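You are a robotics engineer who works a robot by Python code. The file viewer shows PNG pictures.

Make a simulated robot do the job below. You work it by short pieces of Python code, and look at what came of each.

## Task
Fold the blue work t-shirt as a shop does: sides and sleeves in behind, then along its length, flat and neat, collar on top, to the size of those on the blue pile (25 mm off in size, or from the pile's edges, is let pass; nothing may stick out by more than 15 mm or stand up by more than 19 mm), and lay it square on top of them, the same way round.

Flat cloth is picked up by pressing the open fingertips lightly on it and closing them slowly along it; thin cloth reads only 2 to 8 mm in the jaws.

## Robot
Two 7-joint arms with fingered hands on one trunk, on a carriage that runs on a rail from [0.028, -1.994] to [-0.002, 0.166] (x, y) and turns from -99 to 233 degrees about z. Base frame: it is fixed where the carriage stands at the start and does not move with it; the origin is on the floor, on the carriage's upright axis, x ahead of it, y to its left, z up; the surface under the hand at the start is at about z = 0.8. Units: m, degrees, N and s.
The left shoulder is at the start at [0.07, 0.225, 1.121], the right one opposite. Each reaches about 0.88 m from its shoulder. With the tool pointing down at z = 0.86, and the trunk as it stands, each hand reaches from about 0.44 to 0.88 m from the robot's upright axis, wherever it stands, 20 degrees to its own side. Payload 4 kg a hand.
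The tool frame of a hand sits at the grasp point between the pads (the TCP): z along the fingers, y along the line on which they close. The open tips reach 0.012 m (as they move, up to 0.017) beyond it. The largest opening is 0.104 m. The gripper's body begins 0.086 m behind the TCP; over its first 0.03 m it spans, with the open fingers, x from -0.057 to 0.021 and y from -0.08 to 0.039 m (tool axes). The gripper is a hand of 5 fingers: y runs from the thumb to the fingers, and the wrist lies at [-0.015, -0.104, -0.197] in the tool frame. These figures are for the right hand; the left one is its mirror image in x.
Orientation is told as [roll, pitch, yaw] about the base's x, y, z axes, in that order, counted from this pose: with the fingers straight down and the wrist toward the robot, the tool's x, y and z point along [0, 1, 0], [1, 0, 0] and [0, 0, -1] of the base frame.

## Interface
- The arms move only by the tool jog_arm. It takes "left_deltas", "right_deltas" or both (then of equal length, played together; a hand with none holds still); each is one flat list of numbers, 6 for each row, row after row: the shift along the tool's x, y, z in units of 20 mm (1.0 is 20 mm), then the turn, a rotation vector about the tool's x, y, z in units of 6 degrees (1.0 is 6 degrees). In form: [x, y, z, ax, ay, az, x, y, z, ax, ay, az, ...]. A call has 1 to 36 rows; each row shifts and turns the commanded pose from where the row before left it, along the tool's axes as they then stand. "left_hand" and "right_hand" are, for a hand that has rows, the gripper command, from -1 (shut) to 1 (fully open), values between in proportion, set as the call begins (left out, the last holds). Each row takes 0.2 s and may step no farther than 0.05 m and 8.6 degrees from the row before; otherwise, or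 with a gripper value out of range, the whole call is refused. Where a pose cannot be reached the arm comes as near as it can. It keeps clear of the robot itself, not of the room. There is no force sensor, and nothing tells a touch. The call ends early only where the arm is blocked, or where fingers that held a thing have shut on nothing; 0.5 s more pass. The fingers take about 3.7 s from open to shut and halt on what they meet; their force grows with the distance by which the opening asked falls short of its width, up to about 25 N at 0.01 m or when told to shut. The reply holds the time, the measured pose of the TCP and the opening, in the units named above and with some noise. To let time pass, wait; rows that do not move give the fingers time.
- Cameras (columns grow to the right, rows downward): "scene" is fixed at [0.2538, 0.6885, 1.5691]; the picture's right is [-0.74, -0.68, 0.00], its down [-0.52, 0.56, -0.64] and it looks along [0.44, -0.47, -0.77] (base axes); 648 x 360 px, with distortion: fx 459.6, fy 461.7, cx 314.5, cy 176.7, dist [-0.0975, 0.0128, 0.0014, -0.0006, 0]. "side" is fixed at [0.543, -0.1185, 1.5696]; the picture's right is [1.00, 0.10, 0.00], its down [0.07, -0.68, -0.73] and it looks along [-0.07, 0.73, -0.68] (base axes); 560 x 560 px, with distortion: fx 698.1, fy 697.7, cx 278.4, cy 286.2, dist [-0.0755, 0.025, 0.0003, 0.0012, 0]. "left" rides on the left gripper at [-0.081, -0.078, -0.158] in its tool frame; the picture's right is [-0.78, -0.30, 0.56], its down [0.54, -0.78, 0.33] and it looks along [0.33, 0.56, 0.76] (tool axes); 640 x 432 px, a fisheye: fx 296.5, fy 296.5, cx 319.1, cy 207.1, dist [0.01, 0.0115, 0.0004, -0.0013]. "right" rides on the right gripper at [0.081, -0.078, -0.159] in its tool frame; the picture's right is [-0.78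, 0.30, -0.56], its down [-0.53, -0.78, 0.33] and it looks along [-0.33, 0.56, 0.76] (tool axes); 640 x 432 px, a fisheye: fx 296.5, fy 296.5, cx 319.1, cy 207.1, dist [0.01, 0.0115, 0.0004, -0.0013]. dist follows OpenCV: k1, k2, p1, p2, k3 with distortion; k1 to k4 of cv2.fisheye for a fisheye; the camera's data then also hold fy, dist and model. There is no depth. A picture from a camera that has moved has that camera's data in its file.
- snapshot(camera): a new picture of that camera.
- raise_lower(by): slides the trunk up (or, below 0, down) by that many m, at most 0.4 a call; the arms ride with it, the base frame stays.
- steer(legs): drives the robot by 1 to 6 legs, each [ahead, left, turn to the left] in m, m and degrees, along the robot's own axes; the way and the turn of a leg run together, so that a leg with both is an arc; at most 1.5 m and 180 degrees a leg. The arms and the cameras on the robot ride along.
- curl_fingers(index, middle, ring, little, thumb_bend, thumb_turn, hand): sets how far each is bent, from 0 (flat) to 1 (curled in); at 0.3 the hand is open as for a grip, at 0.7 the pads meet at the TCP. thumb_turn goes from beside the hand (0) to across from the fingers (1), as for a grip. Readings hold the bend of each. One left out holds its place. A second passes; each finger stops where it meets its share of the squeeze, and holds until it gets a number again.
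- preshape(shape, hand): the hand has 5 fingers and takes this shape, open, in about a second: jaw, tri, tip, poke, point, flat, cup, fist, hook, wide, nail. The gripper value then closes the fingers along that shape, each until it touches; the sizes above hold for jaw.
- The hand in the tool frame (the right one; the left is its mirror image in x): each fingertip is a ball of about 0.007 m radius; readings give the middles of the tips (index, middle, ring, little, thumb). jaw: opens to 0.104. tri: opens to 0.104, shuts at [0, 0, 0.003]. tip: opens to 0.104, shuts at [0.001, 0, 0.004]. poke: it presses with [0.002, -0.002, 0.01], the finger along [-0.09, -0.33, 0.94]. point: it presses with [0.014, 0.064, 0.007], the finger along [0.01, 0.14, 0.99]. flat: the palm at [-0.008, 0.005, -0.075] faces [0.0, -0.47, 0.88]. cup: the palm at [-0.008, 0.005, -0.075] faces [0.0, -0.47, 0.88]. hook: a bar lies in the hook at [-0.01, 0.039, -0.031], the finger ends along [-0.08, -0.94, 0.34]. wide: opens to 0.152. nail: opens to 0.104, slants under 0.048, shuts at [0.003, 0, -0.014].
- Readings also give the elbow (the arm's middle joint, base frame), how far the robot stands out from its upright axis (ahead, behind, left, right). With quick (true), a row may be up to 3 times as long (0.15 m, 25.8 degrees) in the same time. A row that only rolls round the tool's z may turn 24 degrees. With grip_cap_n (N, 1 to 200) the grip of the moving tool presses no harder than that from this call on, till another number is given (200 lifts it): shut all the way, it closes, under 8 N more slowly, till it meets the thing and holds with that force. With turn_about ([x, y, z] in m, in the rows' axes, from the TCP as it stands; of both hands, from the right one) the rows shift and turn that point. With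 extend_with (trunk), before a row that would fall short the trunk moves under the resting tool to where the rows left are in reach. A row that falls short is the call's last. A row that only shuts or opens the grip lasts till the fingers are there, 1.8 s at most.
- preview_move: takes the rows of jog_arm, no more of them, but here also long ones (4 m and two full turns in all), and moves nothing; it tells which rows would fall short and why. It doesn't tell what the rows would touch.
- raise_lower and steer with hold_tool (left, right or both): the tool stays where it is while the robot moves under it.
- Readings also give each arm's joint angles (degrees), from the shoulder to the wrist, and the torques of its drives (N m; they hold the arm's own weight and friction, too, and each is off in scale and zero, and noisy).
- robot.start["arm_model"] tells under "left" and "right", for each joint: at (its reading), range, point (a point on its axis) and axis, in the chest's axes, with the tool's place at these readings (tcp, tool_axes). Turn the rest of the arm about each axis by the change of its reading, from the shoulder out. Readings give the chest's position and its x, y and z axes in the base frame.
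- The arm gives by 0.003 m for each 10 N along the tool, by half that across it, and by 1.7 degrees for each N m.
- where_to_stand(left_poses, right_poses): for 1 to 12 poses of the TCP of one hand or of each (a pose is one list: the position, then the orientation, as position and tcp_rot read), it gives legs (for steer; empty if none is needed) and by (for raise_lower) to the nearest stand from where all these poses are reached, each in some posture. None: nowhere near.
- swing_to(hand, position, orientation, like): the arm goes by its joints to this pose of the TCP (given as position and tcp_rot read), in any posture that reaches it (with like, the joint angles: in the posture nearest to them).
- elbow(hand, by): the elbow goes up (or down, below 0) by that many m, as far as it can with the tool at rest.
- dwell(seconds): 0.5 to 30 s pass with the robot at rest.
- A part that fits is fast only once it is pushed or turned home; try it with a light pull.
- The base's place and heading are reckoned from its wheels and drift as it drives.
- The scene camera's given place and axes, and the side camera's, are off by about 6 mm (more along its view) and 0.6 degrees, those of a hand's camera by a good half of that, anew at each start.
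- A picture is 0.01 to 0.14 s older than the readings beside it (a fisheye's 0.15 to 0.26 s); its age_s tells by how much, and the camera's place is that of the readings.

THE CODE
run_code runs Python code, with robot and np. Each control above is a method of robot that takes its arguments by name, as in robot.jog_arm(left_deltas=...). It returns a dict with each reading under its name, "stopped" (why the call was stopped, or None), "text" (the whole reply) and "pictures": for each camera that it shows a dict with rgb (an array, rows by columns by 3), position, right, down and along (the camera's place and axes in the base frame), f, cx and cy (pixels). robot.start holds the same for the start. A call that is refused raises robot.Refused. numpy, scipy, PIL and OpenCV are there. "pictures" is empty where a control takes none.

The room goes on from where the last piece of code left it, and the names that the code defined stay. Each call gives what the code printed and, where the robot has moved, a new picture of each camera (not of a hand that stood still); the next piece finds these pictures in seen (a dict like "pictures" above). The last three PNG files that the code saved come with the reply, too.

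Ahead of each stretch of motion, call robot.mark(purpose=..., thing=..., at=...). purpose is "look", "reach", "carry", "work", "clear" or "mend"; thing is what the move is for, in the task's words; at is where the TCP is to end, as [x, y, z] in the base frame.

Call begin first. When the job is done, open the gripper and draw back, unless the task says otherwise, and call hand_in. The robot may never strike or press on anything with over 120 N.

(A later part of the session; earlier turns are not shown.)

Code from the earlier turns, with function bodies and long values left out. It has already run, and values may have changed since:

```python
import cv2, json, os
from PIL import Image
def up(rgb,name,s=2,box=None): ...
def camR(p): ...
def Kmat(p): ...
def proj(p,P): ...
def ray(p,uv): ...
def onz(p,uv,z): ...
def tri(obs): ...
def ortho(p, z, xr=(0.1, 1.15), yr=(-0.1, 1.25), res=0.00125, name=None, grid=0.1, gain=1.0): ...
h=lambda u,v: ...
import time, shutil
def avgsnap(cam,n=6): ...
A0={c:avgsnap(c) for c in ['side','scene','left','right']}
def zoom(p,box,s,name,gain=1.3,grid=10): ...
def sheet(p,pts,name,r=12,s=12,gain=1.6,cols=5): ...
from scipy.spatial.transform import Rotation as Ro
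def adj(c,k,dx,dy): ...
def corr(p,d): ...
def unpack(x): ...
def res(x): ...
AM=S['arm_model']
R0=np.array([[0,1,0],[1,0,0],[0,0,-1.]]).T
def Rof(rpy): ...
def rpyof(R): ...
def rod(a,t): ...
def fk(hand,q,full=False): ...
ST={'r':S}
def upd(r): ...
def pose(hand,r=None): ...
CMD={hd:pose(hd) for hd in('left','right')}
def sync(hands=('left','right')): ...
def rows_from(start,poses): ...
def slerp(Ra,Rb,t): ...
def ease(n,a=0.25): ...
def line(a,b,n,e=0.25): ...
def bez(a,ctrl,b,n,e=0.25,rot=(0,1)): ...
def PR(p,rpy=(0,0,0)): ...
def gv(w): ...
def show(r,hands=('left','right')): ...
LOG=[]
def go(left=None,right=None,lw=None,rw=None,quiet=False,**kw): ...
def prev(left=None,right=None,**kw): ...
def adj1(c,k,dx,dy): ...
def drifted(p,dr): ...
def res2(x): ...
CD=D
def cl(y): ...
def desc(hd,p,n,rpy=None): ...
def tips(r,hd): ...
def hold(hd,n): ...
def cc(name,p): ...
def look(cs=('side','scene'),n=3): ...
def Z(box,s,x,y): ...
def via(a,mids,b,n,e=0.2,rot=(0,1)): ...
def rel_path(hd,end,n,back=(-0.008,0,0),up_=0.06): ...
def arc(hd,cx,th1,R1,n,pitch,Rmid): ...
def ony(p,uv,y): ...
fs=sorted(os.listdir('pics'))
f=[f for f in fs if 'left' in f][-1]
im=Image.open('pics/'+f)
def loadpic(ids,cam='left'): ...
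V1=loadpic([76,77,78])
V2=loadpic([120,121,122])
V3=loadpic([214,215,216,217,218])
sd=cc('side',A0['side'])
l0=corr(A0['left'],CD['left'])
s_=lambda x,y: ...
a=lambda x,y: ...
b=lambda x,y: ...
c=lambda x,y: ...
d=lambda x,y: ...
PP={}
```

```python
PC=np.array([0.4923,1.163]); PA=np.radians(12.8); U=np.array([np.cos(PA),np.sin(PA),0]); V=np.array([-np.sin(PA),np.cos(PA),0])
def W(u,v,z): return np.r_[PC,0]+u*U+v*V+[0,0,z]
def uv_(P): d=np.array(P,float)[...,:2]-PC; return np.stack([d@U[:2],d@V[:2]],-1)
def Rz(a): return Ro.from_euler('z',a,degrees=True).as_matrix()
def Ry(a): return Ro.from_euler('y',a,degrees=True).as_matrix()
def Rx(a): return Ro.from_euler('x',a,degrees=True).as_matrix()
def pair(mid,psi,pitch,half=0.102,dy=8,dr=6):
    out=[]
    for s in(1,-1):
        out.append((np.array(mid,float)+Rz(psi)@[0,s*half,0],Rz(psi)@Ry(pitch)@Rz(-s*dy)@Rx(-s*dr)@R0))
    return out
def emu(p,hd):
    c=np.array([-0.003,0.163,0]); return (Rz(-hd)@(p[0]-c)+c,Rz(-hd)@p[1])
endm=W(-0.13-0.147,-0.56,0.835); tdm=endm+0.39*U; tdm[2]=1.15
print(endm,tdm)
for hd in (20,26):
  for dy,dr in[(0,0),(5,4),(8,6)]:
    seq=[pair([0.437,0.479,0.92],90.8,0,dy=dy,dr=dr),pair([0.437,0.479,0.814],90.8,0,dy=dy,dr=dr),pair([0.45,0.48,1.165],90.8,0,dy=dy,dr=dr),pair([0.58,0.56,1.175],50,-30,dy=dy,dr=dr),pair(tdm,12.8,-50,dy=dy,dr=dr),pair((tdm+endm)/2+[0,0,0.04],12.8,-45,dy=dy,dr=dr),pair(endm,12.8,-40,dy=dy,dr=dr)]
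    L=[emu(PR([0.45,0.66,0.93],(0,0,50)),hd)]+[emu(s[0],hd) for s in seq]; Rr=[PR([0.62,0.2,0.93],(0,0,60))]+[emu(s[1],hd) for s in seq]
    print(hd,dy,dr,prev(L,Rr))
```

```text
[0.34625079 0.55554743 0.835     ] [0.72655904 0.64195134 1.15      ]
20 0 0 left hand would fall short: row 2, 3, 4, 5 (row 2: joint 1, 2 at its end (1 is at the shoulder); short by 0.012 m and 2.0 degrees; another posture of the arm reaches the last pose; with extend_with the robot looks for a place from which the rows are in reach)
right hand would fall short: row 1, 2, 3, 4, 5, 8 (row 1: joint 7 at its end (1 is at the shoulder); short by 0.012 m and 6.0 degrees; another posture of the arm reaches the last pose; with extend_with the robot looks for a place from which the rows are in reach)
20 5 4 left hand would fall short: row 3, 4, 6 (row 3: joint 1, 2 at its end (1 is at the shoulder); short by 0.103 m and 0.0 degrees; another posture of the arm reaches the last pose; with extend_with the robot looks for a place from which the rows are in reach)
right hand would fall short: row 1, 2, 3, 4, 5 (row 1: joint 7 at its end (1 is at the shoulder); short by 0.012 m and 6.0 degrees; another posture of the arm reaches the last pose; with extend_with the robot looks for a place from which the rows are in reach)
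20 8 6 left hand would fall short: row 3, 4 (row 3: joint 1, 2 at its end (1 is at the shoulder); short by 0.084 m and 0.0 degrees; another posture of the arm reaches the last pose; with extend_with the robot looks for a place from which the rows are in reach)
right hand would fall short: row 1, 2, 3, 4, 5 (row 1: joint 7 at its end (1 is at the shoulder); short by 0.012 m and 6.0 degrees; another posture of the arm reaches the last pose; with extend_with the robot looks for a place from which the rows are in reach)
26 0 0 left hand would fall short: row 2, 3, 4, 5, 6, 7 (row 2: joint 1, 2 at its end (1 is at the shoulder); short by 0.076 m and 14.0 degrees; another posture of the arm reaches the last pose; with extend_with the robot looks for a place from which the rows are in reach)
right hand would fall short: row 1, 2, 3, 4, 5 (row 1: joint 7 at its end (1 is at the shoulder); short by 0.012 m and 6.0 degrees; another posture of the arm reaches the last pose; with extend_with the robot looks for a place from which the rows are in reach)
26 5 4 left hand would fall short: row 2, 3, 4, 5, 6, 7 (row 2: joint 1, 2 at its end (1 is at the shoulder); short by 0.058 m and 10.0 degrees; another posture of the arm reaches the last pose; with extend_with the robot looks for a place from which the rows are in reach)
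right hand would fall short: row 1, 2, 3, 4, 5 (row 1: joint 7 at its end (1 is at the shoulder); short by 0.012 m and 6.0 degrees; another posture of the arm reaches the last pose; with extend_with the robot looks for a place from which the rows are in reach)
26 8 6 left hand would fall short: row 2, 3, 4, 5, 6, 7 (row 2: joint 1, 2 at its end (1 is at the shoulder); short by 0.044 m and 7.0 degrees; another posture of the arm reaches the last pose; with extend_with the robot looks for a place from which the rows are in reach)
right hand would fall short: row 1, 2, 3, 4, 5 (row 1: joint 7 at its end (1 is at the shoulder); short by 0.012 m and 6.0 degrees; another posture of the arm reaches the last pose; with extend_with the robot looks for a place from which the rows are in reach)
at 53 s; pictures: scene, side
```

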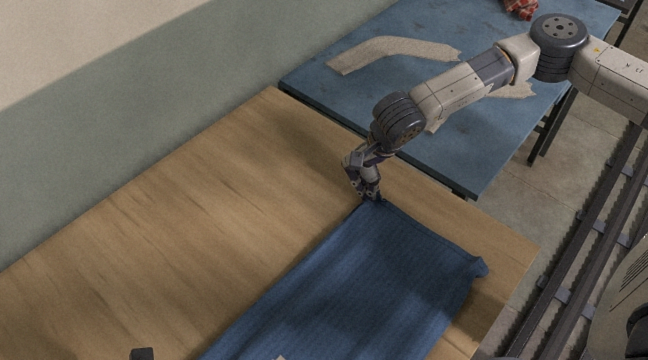

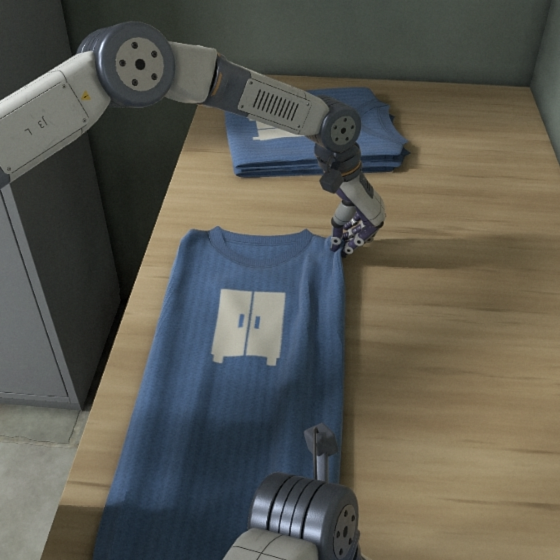

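```python
def unit(v): v=np.array(v,float); return v/np.linalg.norm(v)
def pk1(w,p,q):
    p=p-w*(w@p); q=q-w*(w@q); return np.arctan2(w@np.cross(p,q),p@q)
def dec3(w1,w2,w3,R):
    p=w3;q=R@w3; c=w1@w2
    al=(c*(w2@p)-w1@q)/(c*c-1); be=(c*(w1@q)-w2@p)/(c*c-1); x=np.cross(w1,w2)
    g2=(1-al*al-be*be-2*al*be*c)/(x@x)
    if g2<-1e-4: return []
    out=[]
    for s in(1,-1):
        z=al*w1+be*w2+s*np.sqrt(max(g2,0))*x; t2=pk1(w2,p,z); t1=pk1(w1,z,q)
        Rr=(rod(w1,t1)@rod(w2,t2)).T@R; o=unit(np.cross(w3,[0.3,0.5,0.8])); out.append((t1,t2,pk1(w3,o,Rr@o)))
    return out
KM={}
for hd in AM:
    m=AM[hd]; ax=[unit(a) for a in m['axis']]; pt=np.array(m['point']); T=np.array(m['tool_axes']).T
    q4s=np.linspace(8,144,400); Ws=np.array([pt[3]+rod(ax[3],np.radians(q-m['at'][3]))@(pt[5]-pt[3]) for q in q4s])
    KM[hd]=dict(ax=ax,pt=pt,T=T,wt=T.T@(pt[5]-np.array(m['tcp'])),q4s=q4s,ds=np.linalg.norm(Ws-pt[1],axis=1),at=np.array(m['at']),rng=np.array(m['range']))
def ik_all(hd,P,R,chest,head,sw=np.arange(-180,180,10)):
    # swivel 0: elbow straight down; positive: elbow outward
    k=KM[hd]; Rc=Rz(head); P=Rc.T@(P-chest); R=Rc.T@R; Wp=P+R@k['wt']; Sh=k['pt'][1]; d=np.linalg.norm(Wp-Sh)
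    if d>k['ds'][0] or d<k['ds'][-1]: return d,[]
    q4=np.interp(-d,-k['ds'],k['q4s']); R4=rod(k['ax'][3],np.radians(q4-k['at'][3]))
    W0=k['pt'][3]+R4@(k['pt'][5]-k['pt'][3])-Sh; E0=k['pt'][3]-Sh
    a0=unit(W0); b0=unit(E0-a0*(a0@E0)); F0=np.stack([a0,b0,np.cross(a0,b0)],1)
    a=unit(Wp-Sh); dn=unit(np.array([0,0,-1.])+a*a[2]); out=[]
    for s in sw:
        b=rod(a,np.radians(s)*(1 if hd=='left' else -1))@dn; Rs=np.stack([a,b,np.cross(a,b)],1)@F0.T
        Rw=(Rs@R4).T@R@k['T'].T
        for t in dec3(*k['ax'][:3],Rs):
            for w in dec3(*k['ax'][4:],Rw):
                q=np.r_[np.degrees(t),0,np.degrees(w)]+k['at']; q[3]=q4; mid=k['rng'].mean(1); q=(q-mid+180)%360-180+mid
                mg=np.minimum(q-k['rng'][:,0],k['rng'][:,1]-q)
                if mg.min()>0: out.append((s,q,np.delete(mg,3).min(),Rc@(Sh+Rs@E0)+chest))
    return d,out
def summ(hd,p,head,cz=1.121,sgn=None,cy=0.163):
    d,o=ik_all(hd,p[0],p[1],np.array([-0.003,cy,cz]),head); s=''
    for sg in(1,-1):
        ss=[x[0] for x in o if np.sign(x[1][5])==sg and x[2]>4]
        runs=[]
        for v in sorted(set(ss)):
            if runs and v-runs[-1][1]<=10: runs[-1][1]=v
            else: runs.append([v,v])
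        s+=f" q6{'+' if sg>0 else '-'}:"+','.join(f'{a}..{b}' for a,b in runs)
    return f'd={d:.3f}'+s
for hd in('left','right'):
    d,o=ik_all(hd,*pose(hd),np.array([-0.003,0.163,1.121]),0.2,np.arange(-180,180,2)); qn=np.array(ST['r'][hd+'_joint angles'])
    b=min(o,key=lambda x:np.abs(x[1]-qn).sum()); print(hd,b[0],b[1].round(),qn)
for head in(26,40,55,70):
    print('head',head)
    for nm,s in [('pinch',pair([0.437,0.479,0.814],90.8,0)),('lift',pair([0.45,0.48,1.165],90.8,0)),('liftp',pair([0.45,0.50,1.165],90.8,-30)),('mid',pair([0.58,0.56,1.175],50,-30)),('td',pair(tdm,12.8,-50)),('end',pair(endm,12.8,-40))]:
        print('  ',nm,'| L',summ('left',s[0],head),'| R',summ('right',s[1],head))
```

```text
left 50 [ 51.  54. -21.  50.  57. -84. -21.] [-66.3 131.6   6.1  50.5 164.4 -44.9 -36.8]
right 98 [  89.   14. -101.   82. -106.   73. -108.] [  89.1   13.3 -101.4   81.7 -105.9   72.8 -107.3]
head 26
   pinch | L d=0.345 q6+:100..140 q6-:100..120 | R d=0.593 q6+:-10..140 q6-:-10..130
   lift | L d=0.414 q6+:120..150 q6-:120..150 | R d=0.639 q6+:-10..150 q6-:-10..120
   liftp | L d=0.385 q6+:150..160 q6-:150..160 | R d=0.577 q6+:-10..140 q6-:-10..100,140..140
   mid | L d=0.440 q6+:60..130 q6-:-10..130 | R d=0.562 q6+:50..130 q6-:-10..140
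   td | L d=0.634 q6+:-140..-110,-40..130 q6-:-140..100,120..130 | R d=0.608 q6+:10..30,110..150 q6-:10..150
   end | L d=0.366 q6+:-130..-130,-30..60,90..110,130..170 q6-:-130..-130,-30..110,130..160 | R d=0.423 q6+:-20..60,120..120 q6-:-20..60,120..120
head 40
   pinch | L d=0.397 q6+:-10..-10,90..150 q6-:-10..-10,90..150 | R d=0.538 q6+:-10..130 q6-:-30..130
   lift | L d=0.460 q6+:120..160 q6-:120..160 | R d=0.587 q6+:30..130 q6-:30..120
   liftp | L d=0.432 q6+:140..170 q6-:140..170 | R d=0.524 q6+:-20..130 q6-:-20..100
   mid | L d=0.493 q6+:60..150 q6-:10..150 | R d=0.509 q6+:40..130 q6-:-30..130
   td | L d=0.688 q6+: q6-: | R d=0.551 q6+:-10..20,110..140 q6-:-10..140
   end | L d=0.403 q6+:-20..50,70..70,90..120 q6-:-20..120 | R d=0.384 q6+:-20..40,140..140 q6-:-20..40,140..140
head 55
   pinch | L d=0.449 q6+:80..140 q6-:80..140 | R d=0.483 q6+:-140..-130,-10..120,140..140 q6-:-140..-130,-10..120
   lift | L d=0.507 q6+:110..170 q6-:110..170 | R d=0.537 q6+:-150..-130,90..130 q6-:-150..-130,40..120
   liftp | L d=0.478 q6+:140..170 q6-:140..170 | R d=0.475 q6+:-150..-130,0..140 q6-:-150..-130,0..100,130..140
   mid | L d=0.549 q6+:60..170 q6-:30..170 | R d=0.460 q6+:-150..-140,-60..-60,30..130 q6-:-150..-140,-60..130
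   td | L d=0.749 q6+: q6-: | R d=0.493 q6+:0..20,110..130 q6-:-30..130
   end | L d=0.454 q6+:-20..50,90..130 q6-:-20..130 | R d=0.340 q6+:-30..30 q6-:-30..30
head 70
   pinch | L d=0.496 q6+:60..100 q6-:50..100 | R d=0.440 q6+:-150..-80,10..160 q6-:-150..-80,10..130,150..160
   lift | L d=0.550 q6+:110..150 q6-:110..150 | R d=0.498 q6+:-170..-120,90..130 q6-:-170..-120,40..120
   liftp | L d=0.518 q6+: q6-: | R d=0.439 q6+:-170..-130,0..0,60..140 q6-:-170..-130,0..100,130..140
   mid | L d=0.603 q6+:110..110 q6-:110..110 | R d=0.423 q6+:-170..-60,-10..-10,30..130 q6-:-170..-60,-10..130
   td | L d=0.809 q6+: q6-: | R d=0.443 q6+:-70..-30,110..140 q6-:-140..-120,-70..140
   end | L d=0.509 q6+:-10..130 q6-:-10..100 | R d=0.295 q6+:-30..20 q6-:-30..20
at 53 s; pictures: none, as the robot has not moved
```

```python
def best_path(hd,poses,chest,head,q0=None,sw=np.arange(-30,171,10),maxstep=35,elb_z=0.90):
    layers=[]
    for i,(P,R) in enumerate(poses):
        hh=head[i] if np.ndim(head) else head; ch=chest[i] if np.ndim(chest)>1 else chest
        d,o=ik_all(hd,P,R,ch,hh,sw); o=[x for x in o if x[3][2]>elb_z]
        if not o: return None
        layers.append(o)
    res_=[]
    val=np.array([min(x[2],40) for x in layers[0]]); back=[]
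    if q0 is not None: val=np.where([np.abs(x[1]-q0).max()<maxstep*1.5 for x in layers[0]],40,-1.)
    cost=np.zeros(len(val))
    for a,b in zip(layers[:-1],layers[1:]):
        Qa=np.array([x[1] for x in a]);Qb=np.array([x[1] for x in b]); dq=np.abs(Qa[:,None]-Qb[None]); ok=dq.max(2)<maxstep
        v=np.where(ok,np.minimum(val[:,None],np.array([min(x[2],40) for x in b])[None]),-1); c=cost[:,None]+(dq**2).sum(2)
        j=np.argmax(v-1e-4*c,0); back.append(j); val=v[j,np.arange(len(b))]; cost=c[j,np.arange(len(b))]
    k=int(np.argmax(val-1e-4*cost)); m=val[k]; idx=[k]
    for j in back[::-1]: idx.append(j[idx[-1]])
    return m,[layers[i][k] for i,k in enumerate(idx[::-1])]
def dense(keys,n=4):
    out=[keys[0]]
    for a,b in zip(keys[:-1],keys[1:]): out+=line(a,b,n,0)
    return out
def lf_keys(psi,endxy,trav=0.38,pl=-15):
    e=np.r_[endxy,0.835]; t=e+Rz(psi)@[trav,0,0]; t[2]=1.15
    return [pair([0.437,0.479,0.814],90.8,0),pair([0.45,0.49,1.165],90.8,pl),pair((t+[0.45,0.49,1.2])/2,(90+psi)/2,-30),pair(t,psi,-50),pair((t+e)/2+[0,0,0.04],psi,-45),pair(e,psi,-40)]
t0=time.time()
for head,psi,e in[(30,13,(0.345,0.555)),(38,20,(0.335,0.54)),(45,28,(0.335,0.52))]:
  for cz in(1.12,1.22,1.30):
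    K=lf_keys(psi,e,pl=0); line_=f'head {head} cz {cz}:'
    for i,hd in enumerate(('left','right')):
        b=best_path(hd,dense([k[i] for k in K]),np.array([-0.003,0.163,cz]),head)
        line_+=f'\n   {hd} '+('none' if b is None else f'm={b[0]:.0f} '+' '.join(f"{x[0]}:{x[1].round().astype(int).tolist()}" for x in b[1][::4] ) )
    print(line_)
print(time.time()-t0)
```

```text
head 30 cz 1.12:
   left m=13 110:[97, 21, -118, 121, 62, -96, 159] 130:[146, 23, -111, 106, 106, -99, 124] 130:[141, 27, -129, 99, 63, -59, 93] 120:[107, 19, -122, 37, 26, 13, 92] 100:[100, 57, -107, 98, 2, -12, 93] 110:[74, 79, -112, 118, -61, -25, 136]
   right m=4 90:[80, 20, -92, 65, 107, -50, -31] 90:[111, 9, -85, 42, 123, -82, -29] 80:[100, 27, -76, 72, 74, -46, 22] 110:[107, 10, -106, 63, 23, -58, 90] 130:[117, 6, -124, 103, 31, -84, 121] 130:[99, -19, -134, 110, 37, -108, 150]
head 30 cz 1.22:
   left m=13 100:[78, 21, -117, 112, 45, -97, 157] 120:[131, 25, -107, 117, 94, -100, 137] 70:[79, 34, -64, 106, 22, -90, 67] 0:[69, 3, 1, 40, 56, -37, -54] 0:[30, 6, 10, 94, 47, -56, -39] 30:[-11, 20, 9, 105, 78, -36, -59]
   right m=26 90:[71, 15, -94, 55, 110, -44, -41] 90:[102, 16, -87, 57, 118, -71, -26] 80:[90, 30, -77, 79, 62, -40, 28] 90:[88, 12, -91, 65, 2, -61, 88] 50:[50, 10, -65, 99, -28, -84, 69] 30:[22, 5, -79, 97, -54, -89, 83]
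head 30 cz 1.3:
   left m=14 90:[63, 21, -112, 101, 31, -96, 151] 120:[123, 24, -113, 121, 86, -95, 146] 120:[117, 31, -125, 107, 34, -69, 110] 70:[75, 19, -68, 35, -27, 13, 92] 100:[72, 52, -99, 87, -61, -18, 143] 120:[48, 60, -106, 91, -87, -40, 157]
   right m=27 80:[61, 8, -86, 38, 107, -45, -55] 70:[85, 16, -68, 62, 96, -74, -24] 70:[75, 29, -67, 81, 51, -39, 26] 70:[71, 9, -74, 62, -17, -57, 83] 60:[51, 12, -77, 92, -29, -82, 84] 30:[20, 4, -81, 83, -57, -83, 96]
head 38 cz 1.12:
   left m=18 110:[96, 12, -116, 115, 62, -95, 154] 140:[149, 13, -115, 100, 110, -90, 118] 130:[136, 19, -122, 94, 63, -61, 92] 120:[106, 11, -120, 35, 20, 8, 98] 110:[109, 46, -119, 99, -9, -22, 114] 110:[82, 67, -121, 122, -45, -37, 122]
   right m=5 90:[79, 33, -91, 76, 103, -48, -25] 90:[113, 24, -88, 56, 122, -79, -22] 80:[101, 37, -77, 78, 75, -47, 22] 100:[103, 22, -99, 71, 18, -57, 85] 140:[127, 11, -136, 111, 30, -78, 130] 140:[105, -16, -142, 121, 37, -107, 161]
head 38 cz 1.22:
   left m=18 100:[79, 12, -117, 106, 45, -95, 152] 130:[135, 14, -112, 110, 98, -90, 133] 130:[128, 19, -126, 100, 49, -62, 107] 100:[91, 14, -100, 38, 28, 4, 68] 90:[75, 48, -89, 95, -12, -21, 93] 90:[28, 60, -70, 108, -60, -24, 117]
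   right m=30 80:[63, 28, -80, 67, 94, -47, -33] 80:[97, 29, -78, 69, 108, -74, -18] 60:[75, 34, -53, 85, 56, -52, 18] 60:[70, 19, -59, 73, -10, -57, 66] 40:[39, 16, -51, 108, -30, -77, 58] 30:[17, 16, -73, 107, -55, -85, 82]
head 38 cz 1.3:
   left m=19 90:[64, 13, -113, 96, 32, -93, 147] 120:[121, 15, -109, 115, 85, -94, 141] 120:[113, 22, -121, 101, 36, -69, 109] 70:[76, 11, -70, 33, -27, 8, 93] 100:[75, 44, -103, 89, -44, -25, 127] 110:[47, 53, -105, 94, -75, -41, 142]
   right m=36 70:[53, 21, -70, 53, 90, -47, -45] 70:[83, 29, -66, 73, 95, -74, -18] 60:[65, 35, -52, 86, 50, -45, 19] 60:[64, 18, -61, 70, -19, -53, 74] 50:[39, 21, -62, 101, -33, -74, 75] 30:[15, 15, -75, 93, -59, -79, 94]
head 45 cz 1.12:
   left m=22 110:[96, 4, -115, 109, 61, -93, 149] 140:[146, 7, -110, 95, 109, -89, 115] 100:[113, 17, -90, 88, 47, -80, 79] 50:[86, 2, -49, 35, 58, -22, -7] 70:[69, 37, -65, 100, 20, -38, 53] 70:[26, 54, -57, 125, -16, -36, 69]
   right m=8 90:[77, 45, -89, 84, 100, -47, -21] 90:[116, 36, -92, 66, 122, -77, -18] 70:[94, 43, -65, 82, 73, -53, 17] 70:[84, 29, -66, 76, 8, -55, 61] 70:[67, 38, -66, 118, -2, -85, 71] 70:[51, 32, -98, 131, -30, -107, 93]
head 45 cz 1.22:
   left m=22 100:[79, 5, -117, 101, 46, -93, 148] 130:[133, 8, -108, 105, 96, -89, 129] 130:[125, 12, -122, 95, 51, -63, 105] 100:[91, 8, -100, 38, -16, -4, 112] 100:[86, 38, -105, 97, -16, -34, 107] 100:[57, 51, -108, 111, -49, -47, 117]
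   right m=40 80:[58, 39, -75, 75, 91, -46, -28] 80:[98, 41, -78, 77, 108, -74, -15] 50:[66, 38, -38, 88, 55, -58, 11] 40:[58, 19, -36, 78, -11, -50, 46] 40:[32, 24, -41, 114, -24, -70, 54] 30:[7, 27, -62, 116, -56, -74, 80]
head 45 cz 1.3:
   left m=-1 100:[71, 2, -122, 90, 40, -86, 149] 120:[119, 8, -107, 109, 84, -92, 137] 130:[118, 10, -126, 96, 41, -65, 115] 90:[81, 6, -92, 33, -82, -5, 168] 110:[85, 32, -118, 90, -33, -38, 128] 110:[57, 42, -119, 97, -59, -53, 133]
   right m=40 70:[47, 32, -64, 63, 86, -46, -39] 70:[80, 41, -64, 81, 95, -74, -14] 60:[62, 43, -48, 90, 54, -45, 16] 50:[56, 23, -47, 75, -18, -45, 63] 50:[32, 30, -53, 107, -31, -66, 71] 30:[5, 25, -64, 102, -63, -69, 93]
7.177333116531372
at 53 s; pictures: none, as the robot has not moved
```

```python
def track(hd,q,poses,chest,head,k_lim=0.0,sub=3,Wt=None,qn=None,kn=0):
    q=np.array(q,float); out=[]; rng=KM[hd]['rng']; Rc=Rz(head); Wt=np.ones(7) if Wt is None else Wt
    for P,R in poses:
        Pl=Rc.T@(P-chest); Rl=Rc.T@R
        for it in range(sub+3):
            p,r,pts,axs=fk(hd,q,True); e=np.r_[Pl-p,Ro.from_matrix(Rl@r.T).as_rotvec()]
            J=np.vstack([np.cross(axs,p-pts).T,axs.T])*Wt
            Jp=J.T@np.linalg.inv(J@J.T+1e-5*np.eye(6)); dq=np.degrees(Jp@e)
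            if it<sub:
                mg=np.minimum(q-rng[:,0],rng[:,1]-q); g=np.where(q-rng[:,0]<rng[:,1]-q,1,-1)*np.clip(25-mg,0,None)*k_lim
                if qn is not None: g=g+kn*(qn-q)
                dq+=(np.eye(7)-Jp@J)@g
            q=np.clip(q+dq*Wt,rng[:,0],rng[:,1])
        p,r=fk(hd,q); out.append((q.copy(),np.linalg.norm(p-Pl)+0.1*np.linalg.norm(Ro.from_matrix(Rl@r.T).as_rotvec())))
    return out
ch=np.array([-0.003,0.163,1.121])
for hd in('left','right'):
    for a,b in zip(LOG[:-1],LOG[1:]):
        if np.linalg.norm(pose(hd,a)[0]-pose(hd,b)[0])<0.1: continue
        o=track(hd,a[hd+'_joint angles'],line(pose(hd,a),pose(hd,b),14),ch,0.2)
        print(hd,b['time'],np.array(b[hd+'_joint angles']).round(),'diff',(np.array(b[hd+'_joint angles'])-o[-1][0]).round())
```

```text
left 13.1 [-50. 118.  46.  52. 120. -59. -19.] diff [-0. -0.  1.  0. -1. -0.  0.]
left 18.0 [-38.  37.  54. 100. 104. -40. -55.] diff [-4.  2. -1.  0.  4.  4. -1.]
left 21.1 [-37.  99.  40.  76. 111. -32. -16.] diff [-1. -1.  2.  0. -1. -1.  1.]
left 24.2 [-34.  73.  53.  94.  89. -47. -13.] diff [-4.  1.  2.  0.  1.  1. -0.]
left 28.8 [-42.  30.  63. 104. 100. -52. -54.] diff [-0. -0.  0. -0.  0.  0. -0.]
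left 32.5 [-58. 110.  30.  66. 129. -33. -24.] diff [-102.   39.   64.    0.   47.   25.  -10.]
left 41.0 [ 32. 129. -45.  97. 130. -60. -24.] diff [ 3. -2. -0.  0. -3. -2.  2.]
left 44.4 [ -4. 116. -13.  81. 124. -62. -16.] diff [ 1. -0. -0.  0. -1. -0.  0.]
left 48.9 [-66. 132.   6.  50. 164. -45. -37.] diff [ -0.   6. -16.  -0.  19.   3.  -8.]
right 13.1 [ 101.   12.  -83.   81. -115.   87. -112.] diff [-1. -0.  1.  0. -1.  1. -0.]
right 18.0 [  99.  -19. -136.  128. -144.  115.  -20.] diff [10. -9. -5. -0. 12.  0. 13.]
right 21.1 [ 119.   14. -111.  102. -130.   73.  -79.] diff [-10.   5.  11.  -0.  -6.   9.  -7.]
right 24.2 [ 118.   12. -111.  122. -133.   87.  -63.] diff [-1.  0.  0. -0. -0.  0. -0.]
right 28.8 [  86.   -2. -117.  135. -144.  114.  -41.] diff [-9.  5.  5. -0. -7.  7. -9.]
right 32.5 [  95.   13. -106.   94. -125.   72.  -89.] diff [-1.  0.  1. -0. -1.  1. -1.]
right 41.0 [115.  17. -82. 126. -83.  96. -70.] diff [ 1.  0. -1.  0.  0. -1. -0.]
right 44.4 [106.  19. -91. 109. -91.  90. -91.] diff [ 1. -0. -1. -0.  1. -1. -0.]
right 48.9 [  89.   13. -101.   82. -106.   73. -107.] diff [-0. -0.  0.  0. -0.  0.  0.]
at 53 s; pictures: none, as the robot has not moved
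```

```python
def evalp(hd,q,poses,chest,head):
    o=track(hd,q,poses,chest,head,sub=1); rng=KM[hd]['rng']; Q=np.array([x[0] for x in o])
    mg=np.delete(np.minimum(Q-rng[:,0],rng[:,1]-Q),3,1); E=np.array([Rz(head)@fk(hd,q,True)[2][3]+chest for q in Q])
    return mg.min(),max(x[1] for x in o),Q,E
t0=time.time()
for head,psi,e in[(36,18,(0.335,0.54)),(44,24,(0.33,0.52))]:
  for cz in(1.2,1.28):
    K=lf_keys(psi,e,pl=0); chs=np.array([-0.003,0.163,cz]); print('head',head,'cz',cz)
    for i,hd in enumerate(('left','right')):
        ps=dense([k[i] for k in K],6); d,o=ik_all(hd,*ps[0],chs,head,np.arange(0,151,15)); rs=[]
        for x in o:
            if x[2]<8: continue
            m,er,Q,E=evalp(hd,x[1],ps,chs,head)
            if er<0.003: rs.append((m,x[0],Q,E))
        for m,s,Q,E in sorted(rs,key=lambda t:-t[0])[:3]:
            print('  ',hd,f'm={m:.0f} sw={s} maxdq={np.abs(np.diff(Q,axis=0)).max():.0f}',[q.round().astype(int).tolist() for q in Q[[0,6,18,30]]],'Ez',E[:,2].min().round(2),E[:,2].max().round(2))
print(time.time()-t0)
```

```text
head 36 cz 1.2
   left m=9 sw=120 maxdq=19 [[94, 6, -130, 110, 58, -84, 163], [130, 19, -104, 110, 95, -100, 132], [93, 17, -99, 41, 0, 4, 95], [32, 65, -73, 111, -60, -25, 120]] Ez 1.07 1.41
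   left m=3 sw=105 maxdq=19 [[84, 13, -119, 110, 50, -94, 156], [117, 20, -90, 110, 87, -112, 132], [94, 17, -102, 41, 16, 4, 82], [12, 60, -49, 111, -50, -16, 102]] Ez 1.02 1.35
   right m=21 sw=60 maxdq=12 [[55, 23, -59, 66, 79, -60, -33], [88, 20, -52, 64, 89, -89, -18], [69, 15, -54, 73, -12, -59, 60], [26, 15, -81, 108, -49, -94, 83]] Ez 0.9 1.2
   right m=18 sw=45 maxdq=12 [[48, 18, -44, 66, 68, -68, -35], [82, 14, -38, 64, 77, -97, -19], [62, 8, -38, 73, -19, -56, 48], [11, 11, -66, 108, -60, -81, 74]] Ez 0.87 1.17
   right m=11 sw=30 maxdq=13 [[43, 12, -30, 66, 57, -75, -39], [78, 8, -25, 64, 64, -104, -21], [57, 0, -25, 73, -25, -52, 37], [-3, 3, -52, 108, -68, -66, 66]] Ez 0.86 1.15
head 36 cz 1.28
   left m=7 sw=105 maxdq=27 [[76, 10, -124, 100, 43, -88, 157], [110, 20, -96, 115, 80, -108, 139], [78, 15, -75, 38, -31, 6, 102], [28, 57, -76, 98, -82, -27, 138]] Ez 1.1 1.39
   right m=33 sw=60 maxdq=13 [[51, 18, -61, 54, 82, -53, -43], [80, 23, -55, 70, 88, -82, -19], [58, 12, -48, 71, -24, -53, 62], [12, 12, -71, 95, -62, -79, 89]] Ez 0.95 1.23
   right m=25 sw=45 maxdq=14 [[45, 14, -46, 54, 70, -60, -45], [73, 17, -41, 70, 75, -90, -20], [52, 4, -32, 71, -30, -48, 50], [-2, 5, -54, 95, -74, -63, 82]] Ez 0.94 1.2
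   right m=24 sw=75 maxdq=15 [[57, 20, -77, 54, 95, -46, -43], [88, 27, -72, 70, 100, -73, -19], [68, 18, -66, 71, -16, -57, 75], [27, 14, -89, 95, -49, -91, 98]] Ez 0.98 1.28
head 44 cz 1.2
   left m=15 sw=120 maxdq=19 [[94, -2, -129, 104, 59, -82, 157], [128, 11, -100, 104, 93, -98, 128], [93, 8, -101, 38, 1, 0, 97], [48, 56, -94, 113, -49, -36, 111]] Ez 1.06 1.4
   left m=9 sw=135 maxdq=19 [[102, -10, -137, 104, 67, -71, 163], [138, 8, -111, 104, 101, -87, 127], [93, 8, -101, 38, -11, 0, 109], [61, 54, -110, 113, -50, -43, 120]] Ez 1.09 1.45
   left m=5 sw=105 maxdq=19 [[84, 5, -119, 104, 51, -92, 150], [116, 11, -88, 104, 84, -110, 128], [93, 8, -101, 38, 14, 0, 84], [34, 55, -76, 113, -45, -30, 100]] Ez 1.03 1.35
   right m=23 sw=60 maxdq=11 [[48, 34, -52, 76, 76, -61, -28], [83, 31, -45, 74, 86, -92, -13], [63, 23, -44, 82, -9, -57, 53], [13, 25, -69, 118, -55, -85, 80]] Ez 0.89 1.18
   right m=17 sw=75 maxdq=12 [[57, 38, -69, 76, 87, -51, -27], [90, 36, -61, 74, 97, -84, -13], [72, 30, -61, 82, -4, -58, 66], [30, 28, -87, 118, -45, -98, 90]] Ez 0.93 1.21
   right m=14 sw=45 maxdq=12 [[40, 27, -36, 76, 66, -70, -32], [77, 24, -32, 74, 75, -101, -14], [56, 15, -29, 82, -14, -55, 40], [-3, 17, -53, 118, -62, -71, 71]] Ez 0.87 1.15
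head 44 cz 1.28
   left m=12 sw=120 maxdq=37 [[84, -5, -135, 94, 53, -77, 159], [122, 9, -106, 109, 86, -93, 136], [79, 6, -76, 34, -49, 3, 120], [63, 44, -125, 100, -60, -52, 136]] Ez 1.15 1.45
   left m=10 sw=105 maxdq=26 [[76, 2, -124, 94, 44, -86, 152], [110, 11, -95, 109, 78, -105, 134], [79, 6, -79, 34, -32, 2, 105], [46, 49, -101, 100, -65, -40, 128]] Ez 1.11 1.39
   right m=32 sw=75 maxdq=14 [[52, 33, -70, 65, 89, -45, -37], [83, 39, -64, 80, 95, -76, -14], [60, 27, -55, 80, -16, -53, 68], [15, 25, -77, 104, -57, -83, 95]] Ez 0.98 1.25
   right m=30 sw=60 maxdq=12 [[44, 29, -53, 65, 78, -53, -38], [74, 34, -47, 80, 85, -85, -14], [51, 19, -37, 80, -20, -50, 54], [-1, 18, -56, 104, -67, -68, 86]] Ez 0.95 1.21
   right m=21 sw=45 maxdq=13 [[37, 24, -38, 65, 67, -61, -41], [67, 27, -33, 80, 74, -94, -16], [46, 10, -22, 80, -24, -45, 39], [-15, 5, -37, 104, -78, -49, 79]] Ez 0.94 1.18
5.010240316390991
at 53 s; pictures: none, as the robot has not moved
```

```python
def rel_far(hd):
    a=CMD[hd]
    return [(a[0]+[0.003,0,0.0],a[1]),(a[0]+[0.006,0,0.001],a[1]),(a[0]+[0.009,0,0.004],a[1]),(a[0]+[0.012,0,0.012],Rof((0,18,0)))]
l0_=rel_far('left'); r0_=rel_far('right')
L=l0_+bez(l0_[-1],[[0.575,0.774,0.93],[0.50,0.68,0.94]],PR([0.41,0.57,0.93],(0,0,15)),11,rot=(0,0.8))
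Rr=r0_+bez(r0_[-1],[[0.59,0.178,0.92]],PR([0.585,0.27,0.93],(0,0,25)),11,rot=(0,1))
print(prev(L,Rr))
for hd,ps in(('left',L),('right',Rr)):
    o=track(hd,ST['r'][hd+'_joint angles'],ps,ch,0.2,sub=1); q=o[-1][0]; print(hd,q.round(),max(x[1] for x in o))
    for z in np.linspace(1.121,1.2,3)[1:]: q,er=track(hd,q,[ps[-1]],np.array([-0.003,0.163,z]),0.2)[0]
    for hh in np.arange(4,45,4):
        q,er=track(hd,q,[ps[-1]],np.array([-0.003,0.163,1.2]),hh)[0]
        if hh in(12,28,44): print('  ',hh,q.round(),round(er,4),(Rz(hh)@fk(hd,q,True)[2][3]+[-0.003,0.163,1.2]).round(2))
```

```text
left hand would fall short: row 2, 12 (row 2: joint 1, 5 at its end (1 is at the shoulder); short by 0.005 m and 0.0 degrees; another posture of the arm reaches the last pose; with extend_with the robot looks for a place from which the rows are in reach)
left [-16. 147. -29. 135. 164.  15.  -9.] 0.057049233751737025
   12 [-40. 147.  -9. 127. 164.  26. -11.] 0.0377 [0.17 0.62 1.4 ]
   28 [-48. 147.   6. 117. 164.  22. -13.] 0.107 [0.07 0.66 1.38]
   44 [-52. 147.  17. 111. 164.  22. -20.] 0.2344 [-0.06  0.67  1.36]
right [  97.    9.  -98.   86. -115.   63. -119.] 5.2710428153994524e-14
   12 [  91.   24. -104.   97. -127.   61. -107.] 0.0 [ 0.45 -0.1   1.2 ]
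   28 [  93.   47. -107.  112. -131.   65.  -99.] 0.0 [ 0.49 -0.1   1.21]
   44 [  95.   73. -110.  125. -135.   68.  -97.] 0.0 [ 0.51 -0.1   1.2 ]
at 53 s; pictures: scene, side
```

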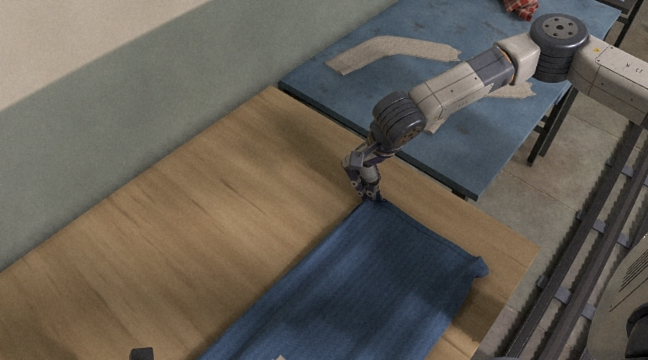

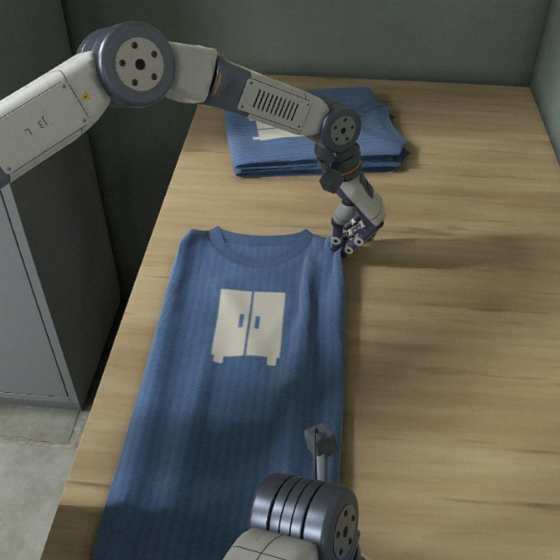

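```python
def rel_far(hd):
    a=CMD[hd]
    return [(a[0]+d,Rof((0,p,0))) for d,p in[([0.004,0,0],18.5),([0.007,0,0.001],17),([0.009,0,0.003],16),([0.012,0,0.010],14),([0.014,0,0.022],11),([0.014,0,0.036],8)]]
L=rel_far('left'); Rr=rel_far('right')
t=prev(L,Rr); print(t)
if t.startswith('every'):
    robot.mark(purpose='clear',thing='blue work t-shirt, far fold',at=[0.572,0.774,0.94])
    r=go(L,Rr,0.064,0.064)
    r=upd(robot.raise_lower(by=0.08)); sync(); show(r)
    B=look(('left','right','side','scene'))
    ortho(B['side'],0.81,xr=(0.2,0.7),yr=(0.1,0.95),res=0.0007,name='a.png',gain=1.4,grid=0.05)
    ortho(B['scene'],0.81,xr=(0.2,0.7),yr=(0.1,0.95),res=0.0007,name='b.png',gain=1.7,grid=0.05)
```

```text
every row is in reach
t 54.8 stopped None base [-0.0059, 0.1607, 0.2] chest [-0.0023, 0.1629, 1.1205]
  left [0.5723 0.7741 0.8604] [-0.2, 7.9, -0.1] err mm [ 0.3  0.5 -1.6] w 0.0634 elbow [0.229, 0.675, 1.206] q [-56.1, 121.7, 13.7, 60.8, 149.1, -36.1, -31.8]
  right [0.5825 0.1779 0.8627] [-0.1, 8.0, -0.1] err mm [0.5 0.3 0.7] w 0.0638 elbow [0.4, -0.133, 1.136] q [93.4, 15.4, -102.6, 90.0, -116.0, 72.2, -98.3]
t 56.3 stopped None base [-0.0059, 0.1607, 0.2] chest [-0.0021, 0.1632, 1.2024]
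  left [0.573  0.7741 0.9403] [-0.2, 8.0, -0.1] err mm [0. 0. 0.] w 0.0634 elbow [0.229, 0.676, 1.286] q [-56.7, 121.4, 14.7, 60.6, 148.3, -36.3, -31.4]
  right [0.5818 0.1787 0.9416] [-0.1, 8.0, 0.0] err mm [0. 0. 0.] w 0.0638 elbow [0.401, -0.132, 1.219] q [93.7, 15.2, -103.4, 90.0, -115.8, 71.6, -97.9]
at 56 s; pictures: scene, right, left, side, a.png, b.png
```

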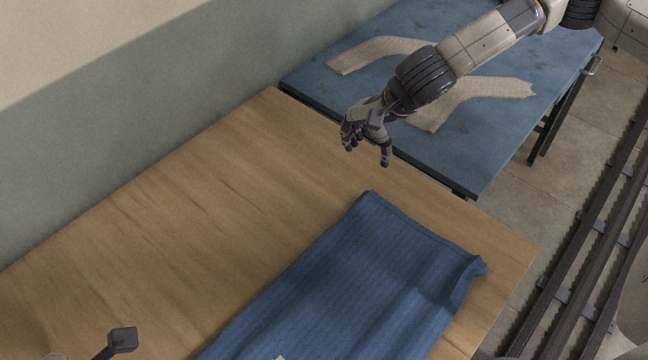

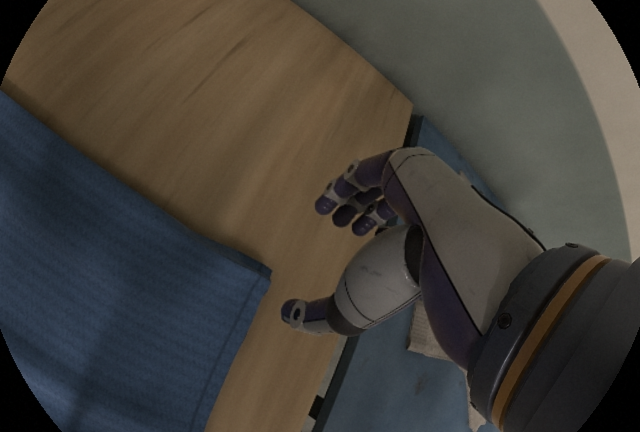

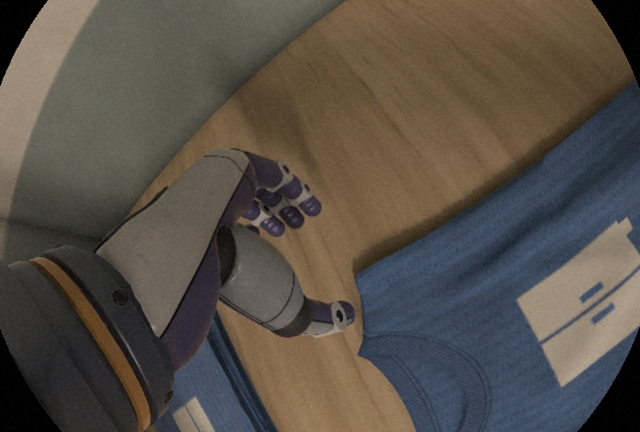

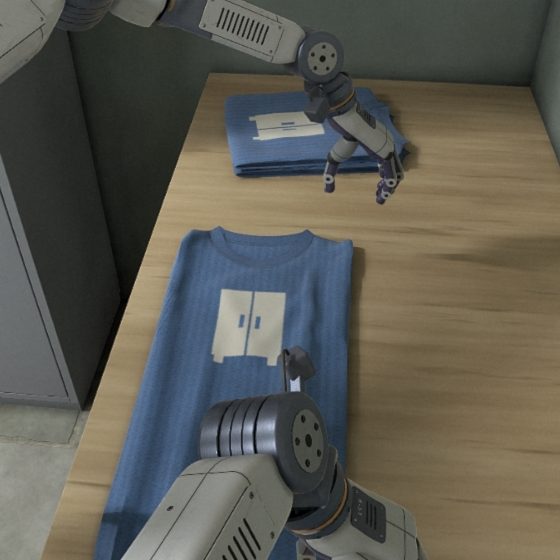

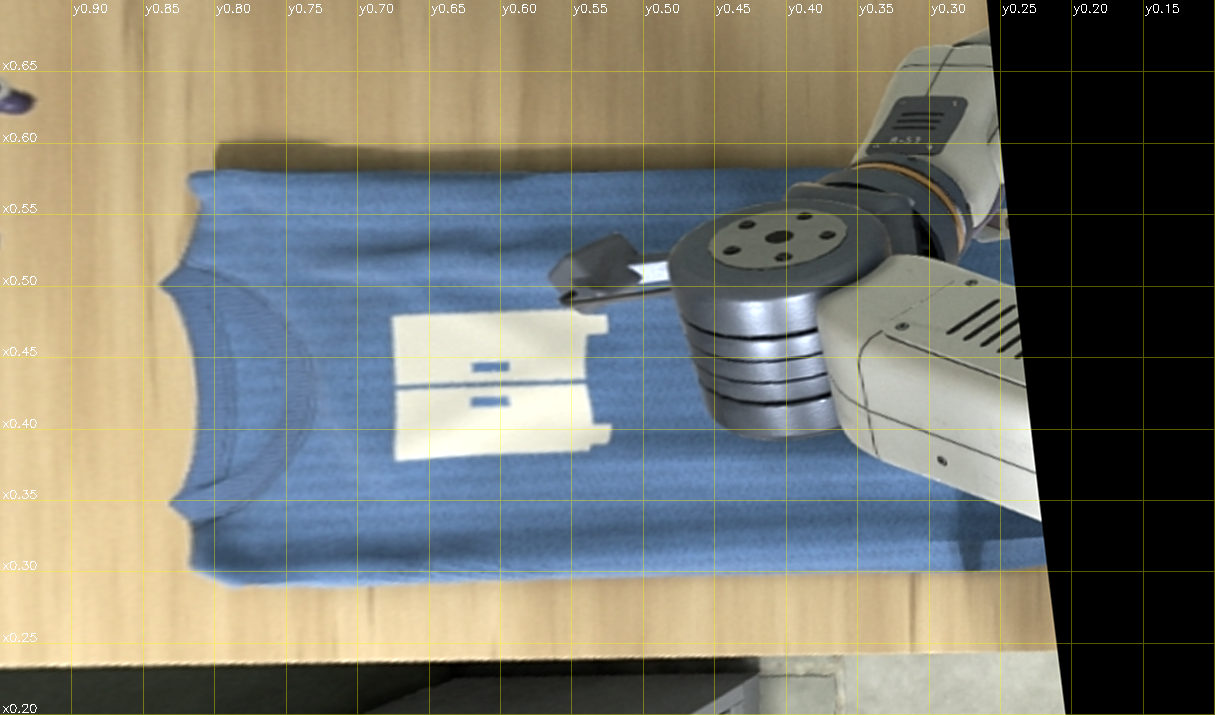

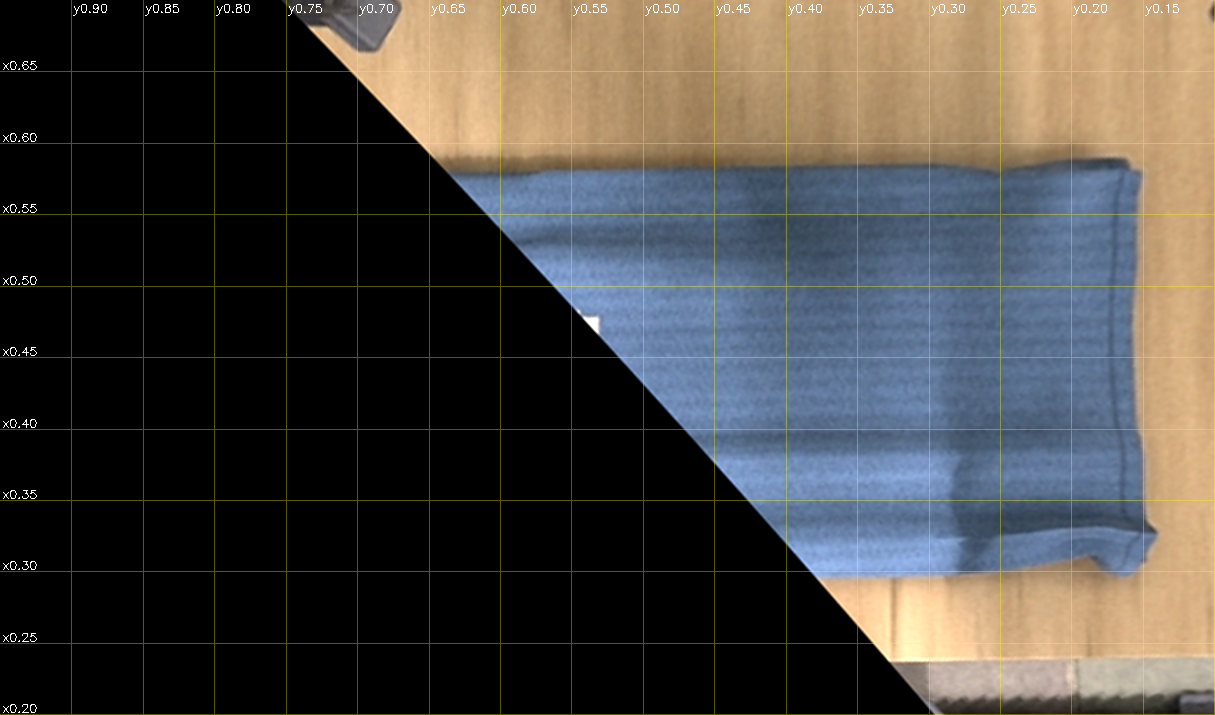

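```python
HEAD=44; chs=np.array([-0.003,0.163,1.2024])
def segd(a,b,c,d):
    s=np.linspace(0,1,12)[:,None]; A=a+(b-a)*s; Bq=c+(d-c)*s; return np.linalg.norm(A[:,None]-Bq[None],axis=2).min()
PIN=pair([0.440,0.479,0.814],90.8,0,half=0.104)
qL=np.array([94,-2,-129,104,59,-82,157.]); qL=track('left',qL,[PIN[0]],chs,HEAD)[0][0]
for P,yaw in[((0.36,0.49,0.92),70),((0.39,0.50,0.92),65),((0.42,0.52,0.92),55),((0.45,0.55,0.92),45),((0.42,0.50,0.90),70)]:
    mid=PR(P,(0,0,yaw)); o=track('left',qL,line(PIN[0],mid,8,0),chs,HEAD,sub=1); q=o[-1][0]; er=max(x[1] for x in o); Qs=[q]
    for hh in np.arange(HEAD,-1,-4):
        q,e_=track('left',q,[mid],chs,hh)[0]; er=max(er,e_); Qs.append(q)
    Qs=np.array(Qs); rng=KM['left']['rng']
    print(P,yaw,'err',round(er,4),'margin',np.minimum(Qs-rng[:,0],rng[:,1]-Qs).min(0).round(),Qs[0].round(),q.round(),(fk('left',q,True)[2][3]+chs).round(2))
```

```text
(0.36, 0.49, 0.92) 70 err 0.0012 margin [49. 25.  0.  3. 95. 24. 15.] [ 107.    2. -122.  106.   69.  -80.  135.] [ 121.   54. -147.  141.   60.  -91.  157.] [0.25 0.66 1.29]
(0.39, 0.5, 0.92) 65 err 0.0022 margin [48. 24.  0.  7. 96. 27. 24.] [ 107.    1. -122.  101.   68.  -75.  127.] [ 122.   56. -147.  137.   57.  -88.  147.] [0.24 0.66 1.29]
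(0.42, 0.52, 0.92) 55 err 0.0028 margin [47. 25.  0. 11. 99. 32. 38.] [ 107.    2. -124.   96.   65.  -66.  115.] [ 123.   63. -147.  133.   50.  -83.  131.] [0.21 0.69 1.28]
(0.45, 0.55, 0.92) 45 err 0.0025 margin [46. 27.  0. 16. 99. 41. 53.] [ 107.    4. -126.   90.   65.  -56.  102.] [ 124.   71. -147.  128.   45.  -74.  112.] [0.18 0.71 1.26]
(0.42, 0.5, 0.9) 70 err 0.0 margin [53. 20.  1. 15. 95. 31. 21.] [ 102.   -3. -122.   91.   69.  -77.  127.] [ 117.   51. -146.  129.   61.  -84.  151.] [0.27 0.64 1.29]
at 56 s; pictures: none, as the robot has not moved
```

```python
def handpts(hd,P,R):
    s=1 if hd=='right' else -1
    pts=np.array([[0,0.04,0.011],[0,-0.04,0.011],[-0.05*s,0.045,-0.01],[0.1*s,-0.09,-0.16],[0.1*s,-0.06,-0.14],[-0.015*s,-0.16,-0.17],[-0.015*s,-0.05,-0.22],[-0.07*s,-0.1,-0.2],[0,0.05,-0.08]])
    return P+pts@R.T
def swing_check(hd,q0,q1,chest,head):
    out=[]
    for t in np.linspace(0,1,11):
        P,R,pts,_=fk(hd,q0+(q1-q0)*t,True); P=Rz(head)@P+chest; R=Rz(head)@R; E=Rz(head)@pts[3]+chest
        out.append(np.r_[P,handpts(hd,P,R)[:,2].min(),E])
    return np.array(out).round(2)
K=lf_keys(24,(0.33,0.52),pl=0); midL=PR((0.41,0.51,0.94),(0,0,62))
d,o=ik_all('left',*midL,chs,0.2,np.arange(60,151,10))
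for x in o:
    if x[1][5]>0 or x[1][0]<0: continue
    q=x[1]; er=0
    for hh in np.arange(4,HEAD+1,4): q,e_=track('left',q,[midL],chs,hh)[0]; er=max(er,e_)
    m,e2,Q,E=evalp('left',q,line(midL,PIN[0],6,0)+dense([k[0] for k in K],6),chs,HEAD)
    print(x[0],x[1].round(),round(x[2]),'err',round(er,4),round(e2,4),'m',round(m),Q[5].round())
    if x[0]==110: likeL=x[1]
print(swing_check('left',np.array(ST['r']['left_joint angles']),likeL,chs,0.2))
```

```text
80 [  48.   68.  -58.  135.   41. -114.  115.] 1 err 0.0068 0.0498 m 0 [  52.   11.  -85.  103.   18. -111.  121.]
90 [  73.   71.  -85.  135.   47. -107.  122.] 8 err 0.0 0.022 m 0 [  63.   11.  -97.  103.   30. -107.  133.]
100 [  99.   69. -114.  135.   52. -100.  129.] 15 err 0.0 0.0035 m 0 [  78.    7. -113.  103.   45.  -96.  146.]
110 [ 117.   64. -136.  135.   56.  -92.  134.] 11 err 0.0 0.0 m 11 [  88.    2. -124.  103.   55.  -87.  154.]
[[0.57 0.77 0.94 0.92 0.23 0.68 1.29]
 [0.49 0.8  0.95 0.93 0.17 0.7  1.3 ]
 [0.41 0.8  0.93 0.9  0.12 0.71 1.3 ]
 [0.36 0.76 0.9  0.87 0.09 0.72 1.27]
 [0.33 0.71 0.86 0.83 0.07 0.73 1.24]
 [0.32 0.64 0.84 0.8  0.07 0.73 1.21]
 [0.33 0.58 0.83 0.79 0.1  0.73 1.18]
 [0.34 0.53 0.84 0.8  0.13 0.72 1.17]
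 [0.36 0.5  0.85 0.82 0.17 0.71 1.18]
 [0.38 0.5  0.89 0.87 0.2  0.7  1.21]
 [0.41 0.51 0.94 0.93 0.22 0.69 1.26]]
at 56 s; pictures: none, as the robot has not moved
```

```python
robot.mark(purpose='reach',thing='blue work t-shirt, both edges at mid-length',at=[0.336,0.478,0.816])
def swing(hd,p,like):
    r=upd(robot.swing_to(hand=hd,position=[float(v) for v in p[0]],orientation=[float(v) for v in rpyof(p[1])],like=[float(v) for v in like]))
    CMD[hd]=p; show(r,[hd]); return r
try:
    r=swing('left',midL,likeL)
    ok=not r['stopped'] and np.abs(np.array(r['left_joint angles'])-likeL).max()<25
except robot.Refused as e:
    print('refused',e); ok=False
if ok:
    r=upd(robot.steer(legs=[[0,0,HEAD]],hold_tool='both')); show(r); print(r['text'][:300]); sync()
```

```text
t 62.5 stopped None base [-0.0059, 0.1607, 0.2] chest [-0.0029, 0.1629, 1.2014]
  left [0.4097 0.5107 0.9402] [-0.1, -0.2, 61.9] err mm [-0.3  0.7  0.2] w 0.0634 elbow [0.211, 0.693, 1.249] q [113.0, 66.2, -130.5, 135.1, 54.4, -94.7, 132.7]
t 69.1 stopped None base [-0.0011, 0.1642, 44.4] chest [-0.0027, 0.163, 1.2003]
  left [0.4091 0.5111 0.9402] [0.1, 0.2, 62.4] err mm [-0.9  1.1  0.2] w 0.0634 elbow [0.121, 0.618, 1.258] q [101.0, 5.7, -112.7, 97.8, 63.2, -81.3, 116.2]
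  right [0.5812 0.1798 0.9431] [0.0, 8.1, 0.0] err mm [-0.6  1.1  1.5] w 0.0638 elbow [0.479, -0.151, 1.203] q [100.1, 83.6, -110.2, 128.0, -124.7, 81.8, -86.8]
time: 69.1
left_position: [0.4091, 0.5111, 0.9402]
left_tcp_rot: [0.1, 0.2, 62.4]
left_grip_width: 0.0634
left_shape: jaw
left_bend: [0.46, 0.45, 0.45, 0.46, 0.45, 1.0]
left_fingertips: [[-0.0054, 0.0392, 0.0043], [0.0112, 0.0386, 0.0034], [0.0271, 0.0404, 0.0004], [0.0422, 0.0401, -0.0129], [-0.000
at 69 s; pictures: scene, left, side
```

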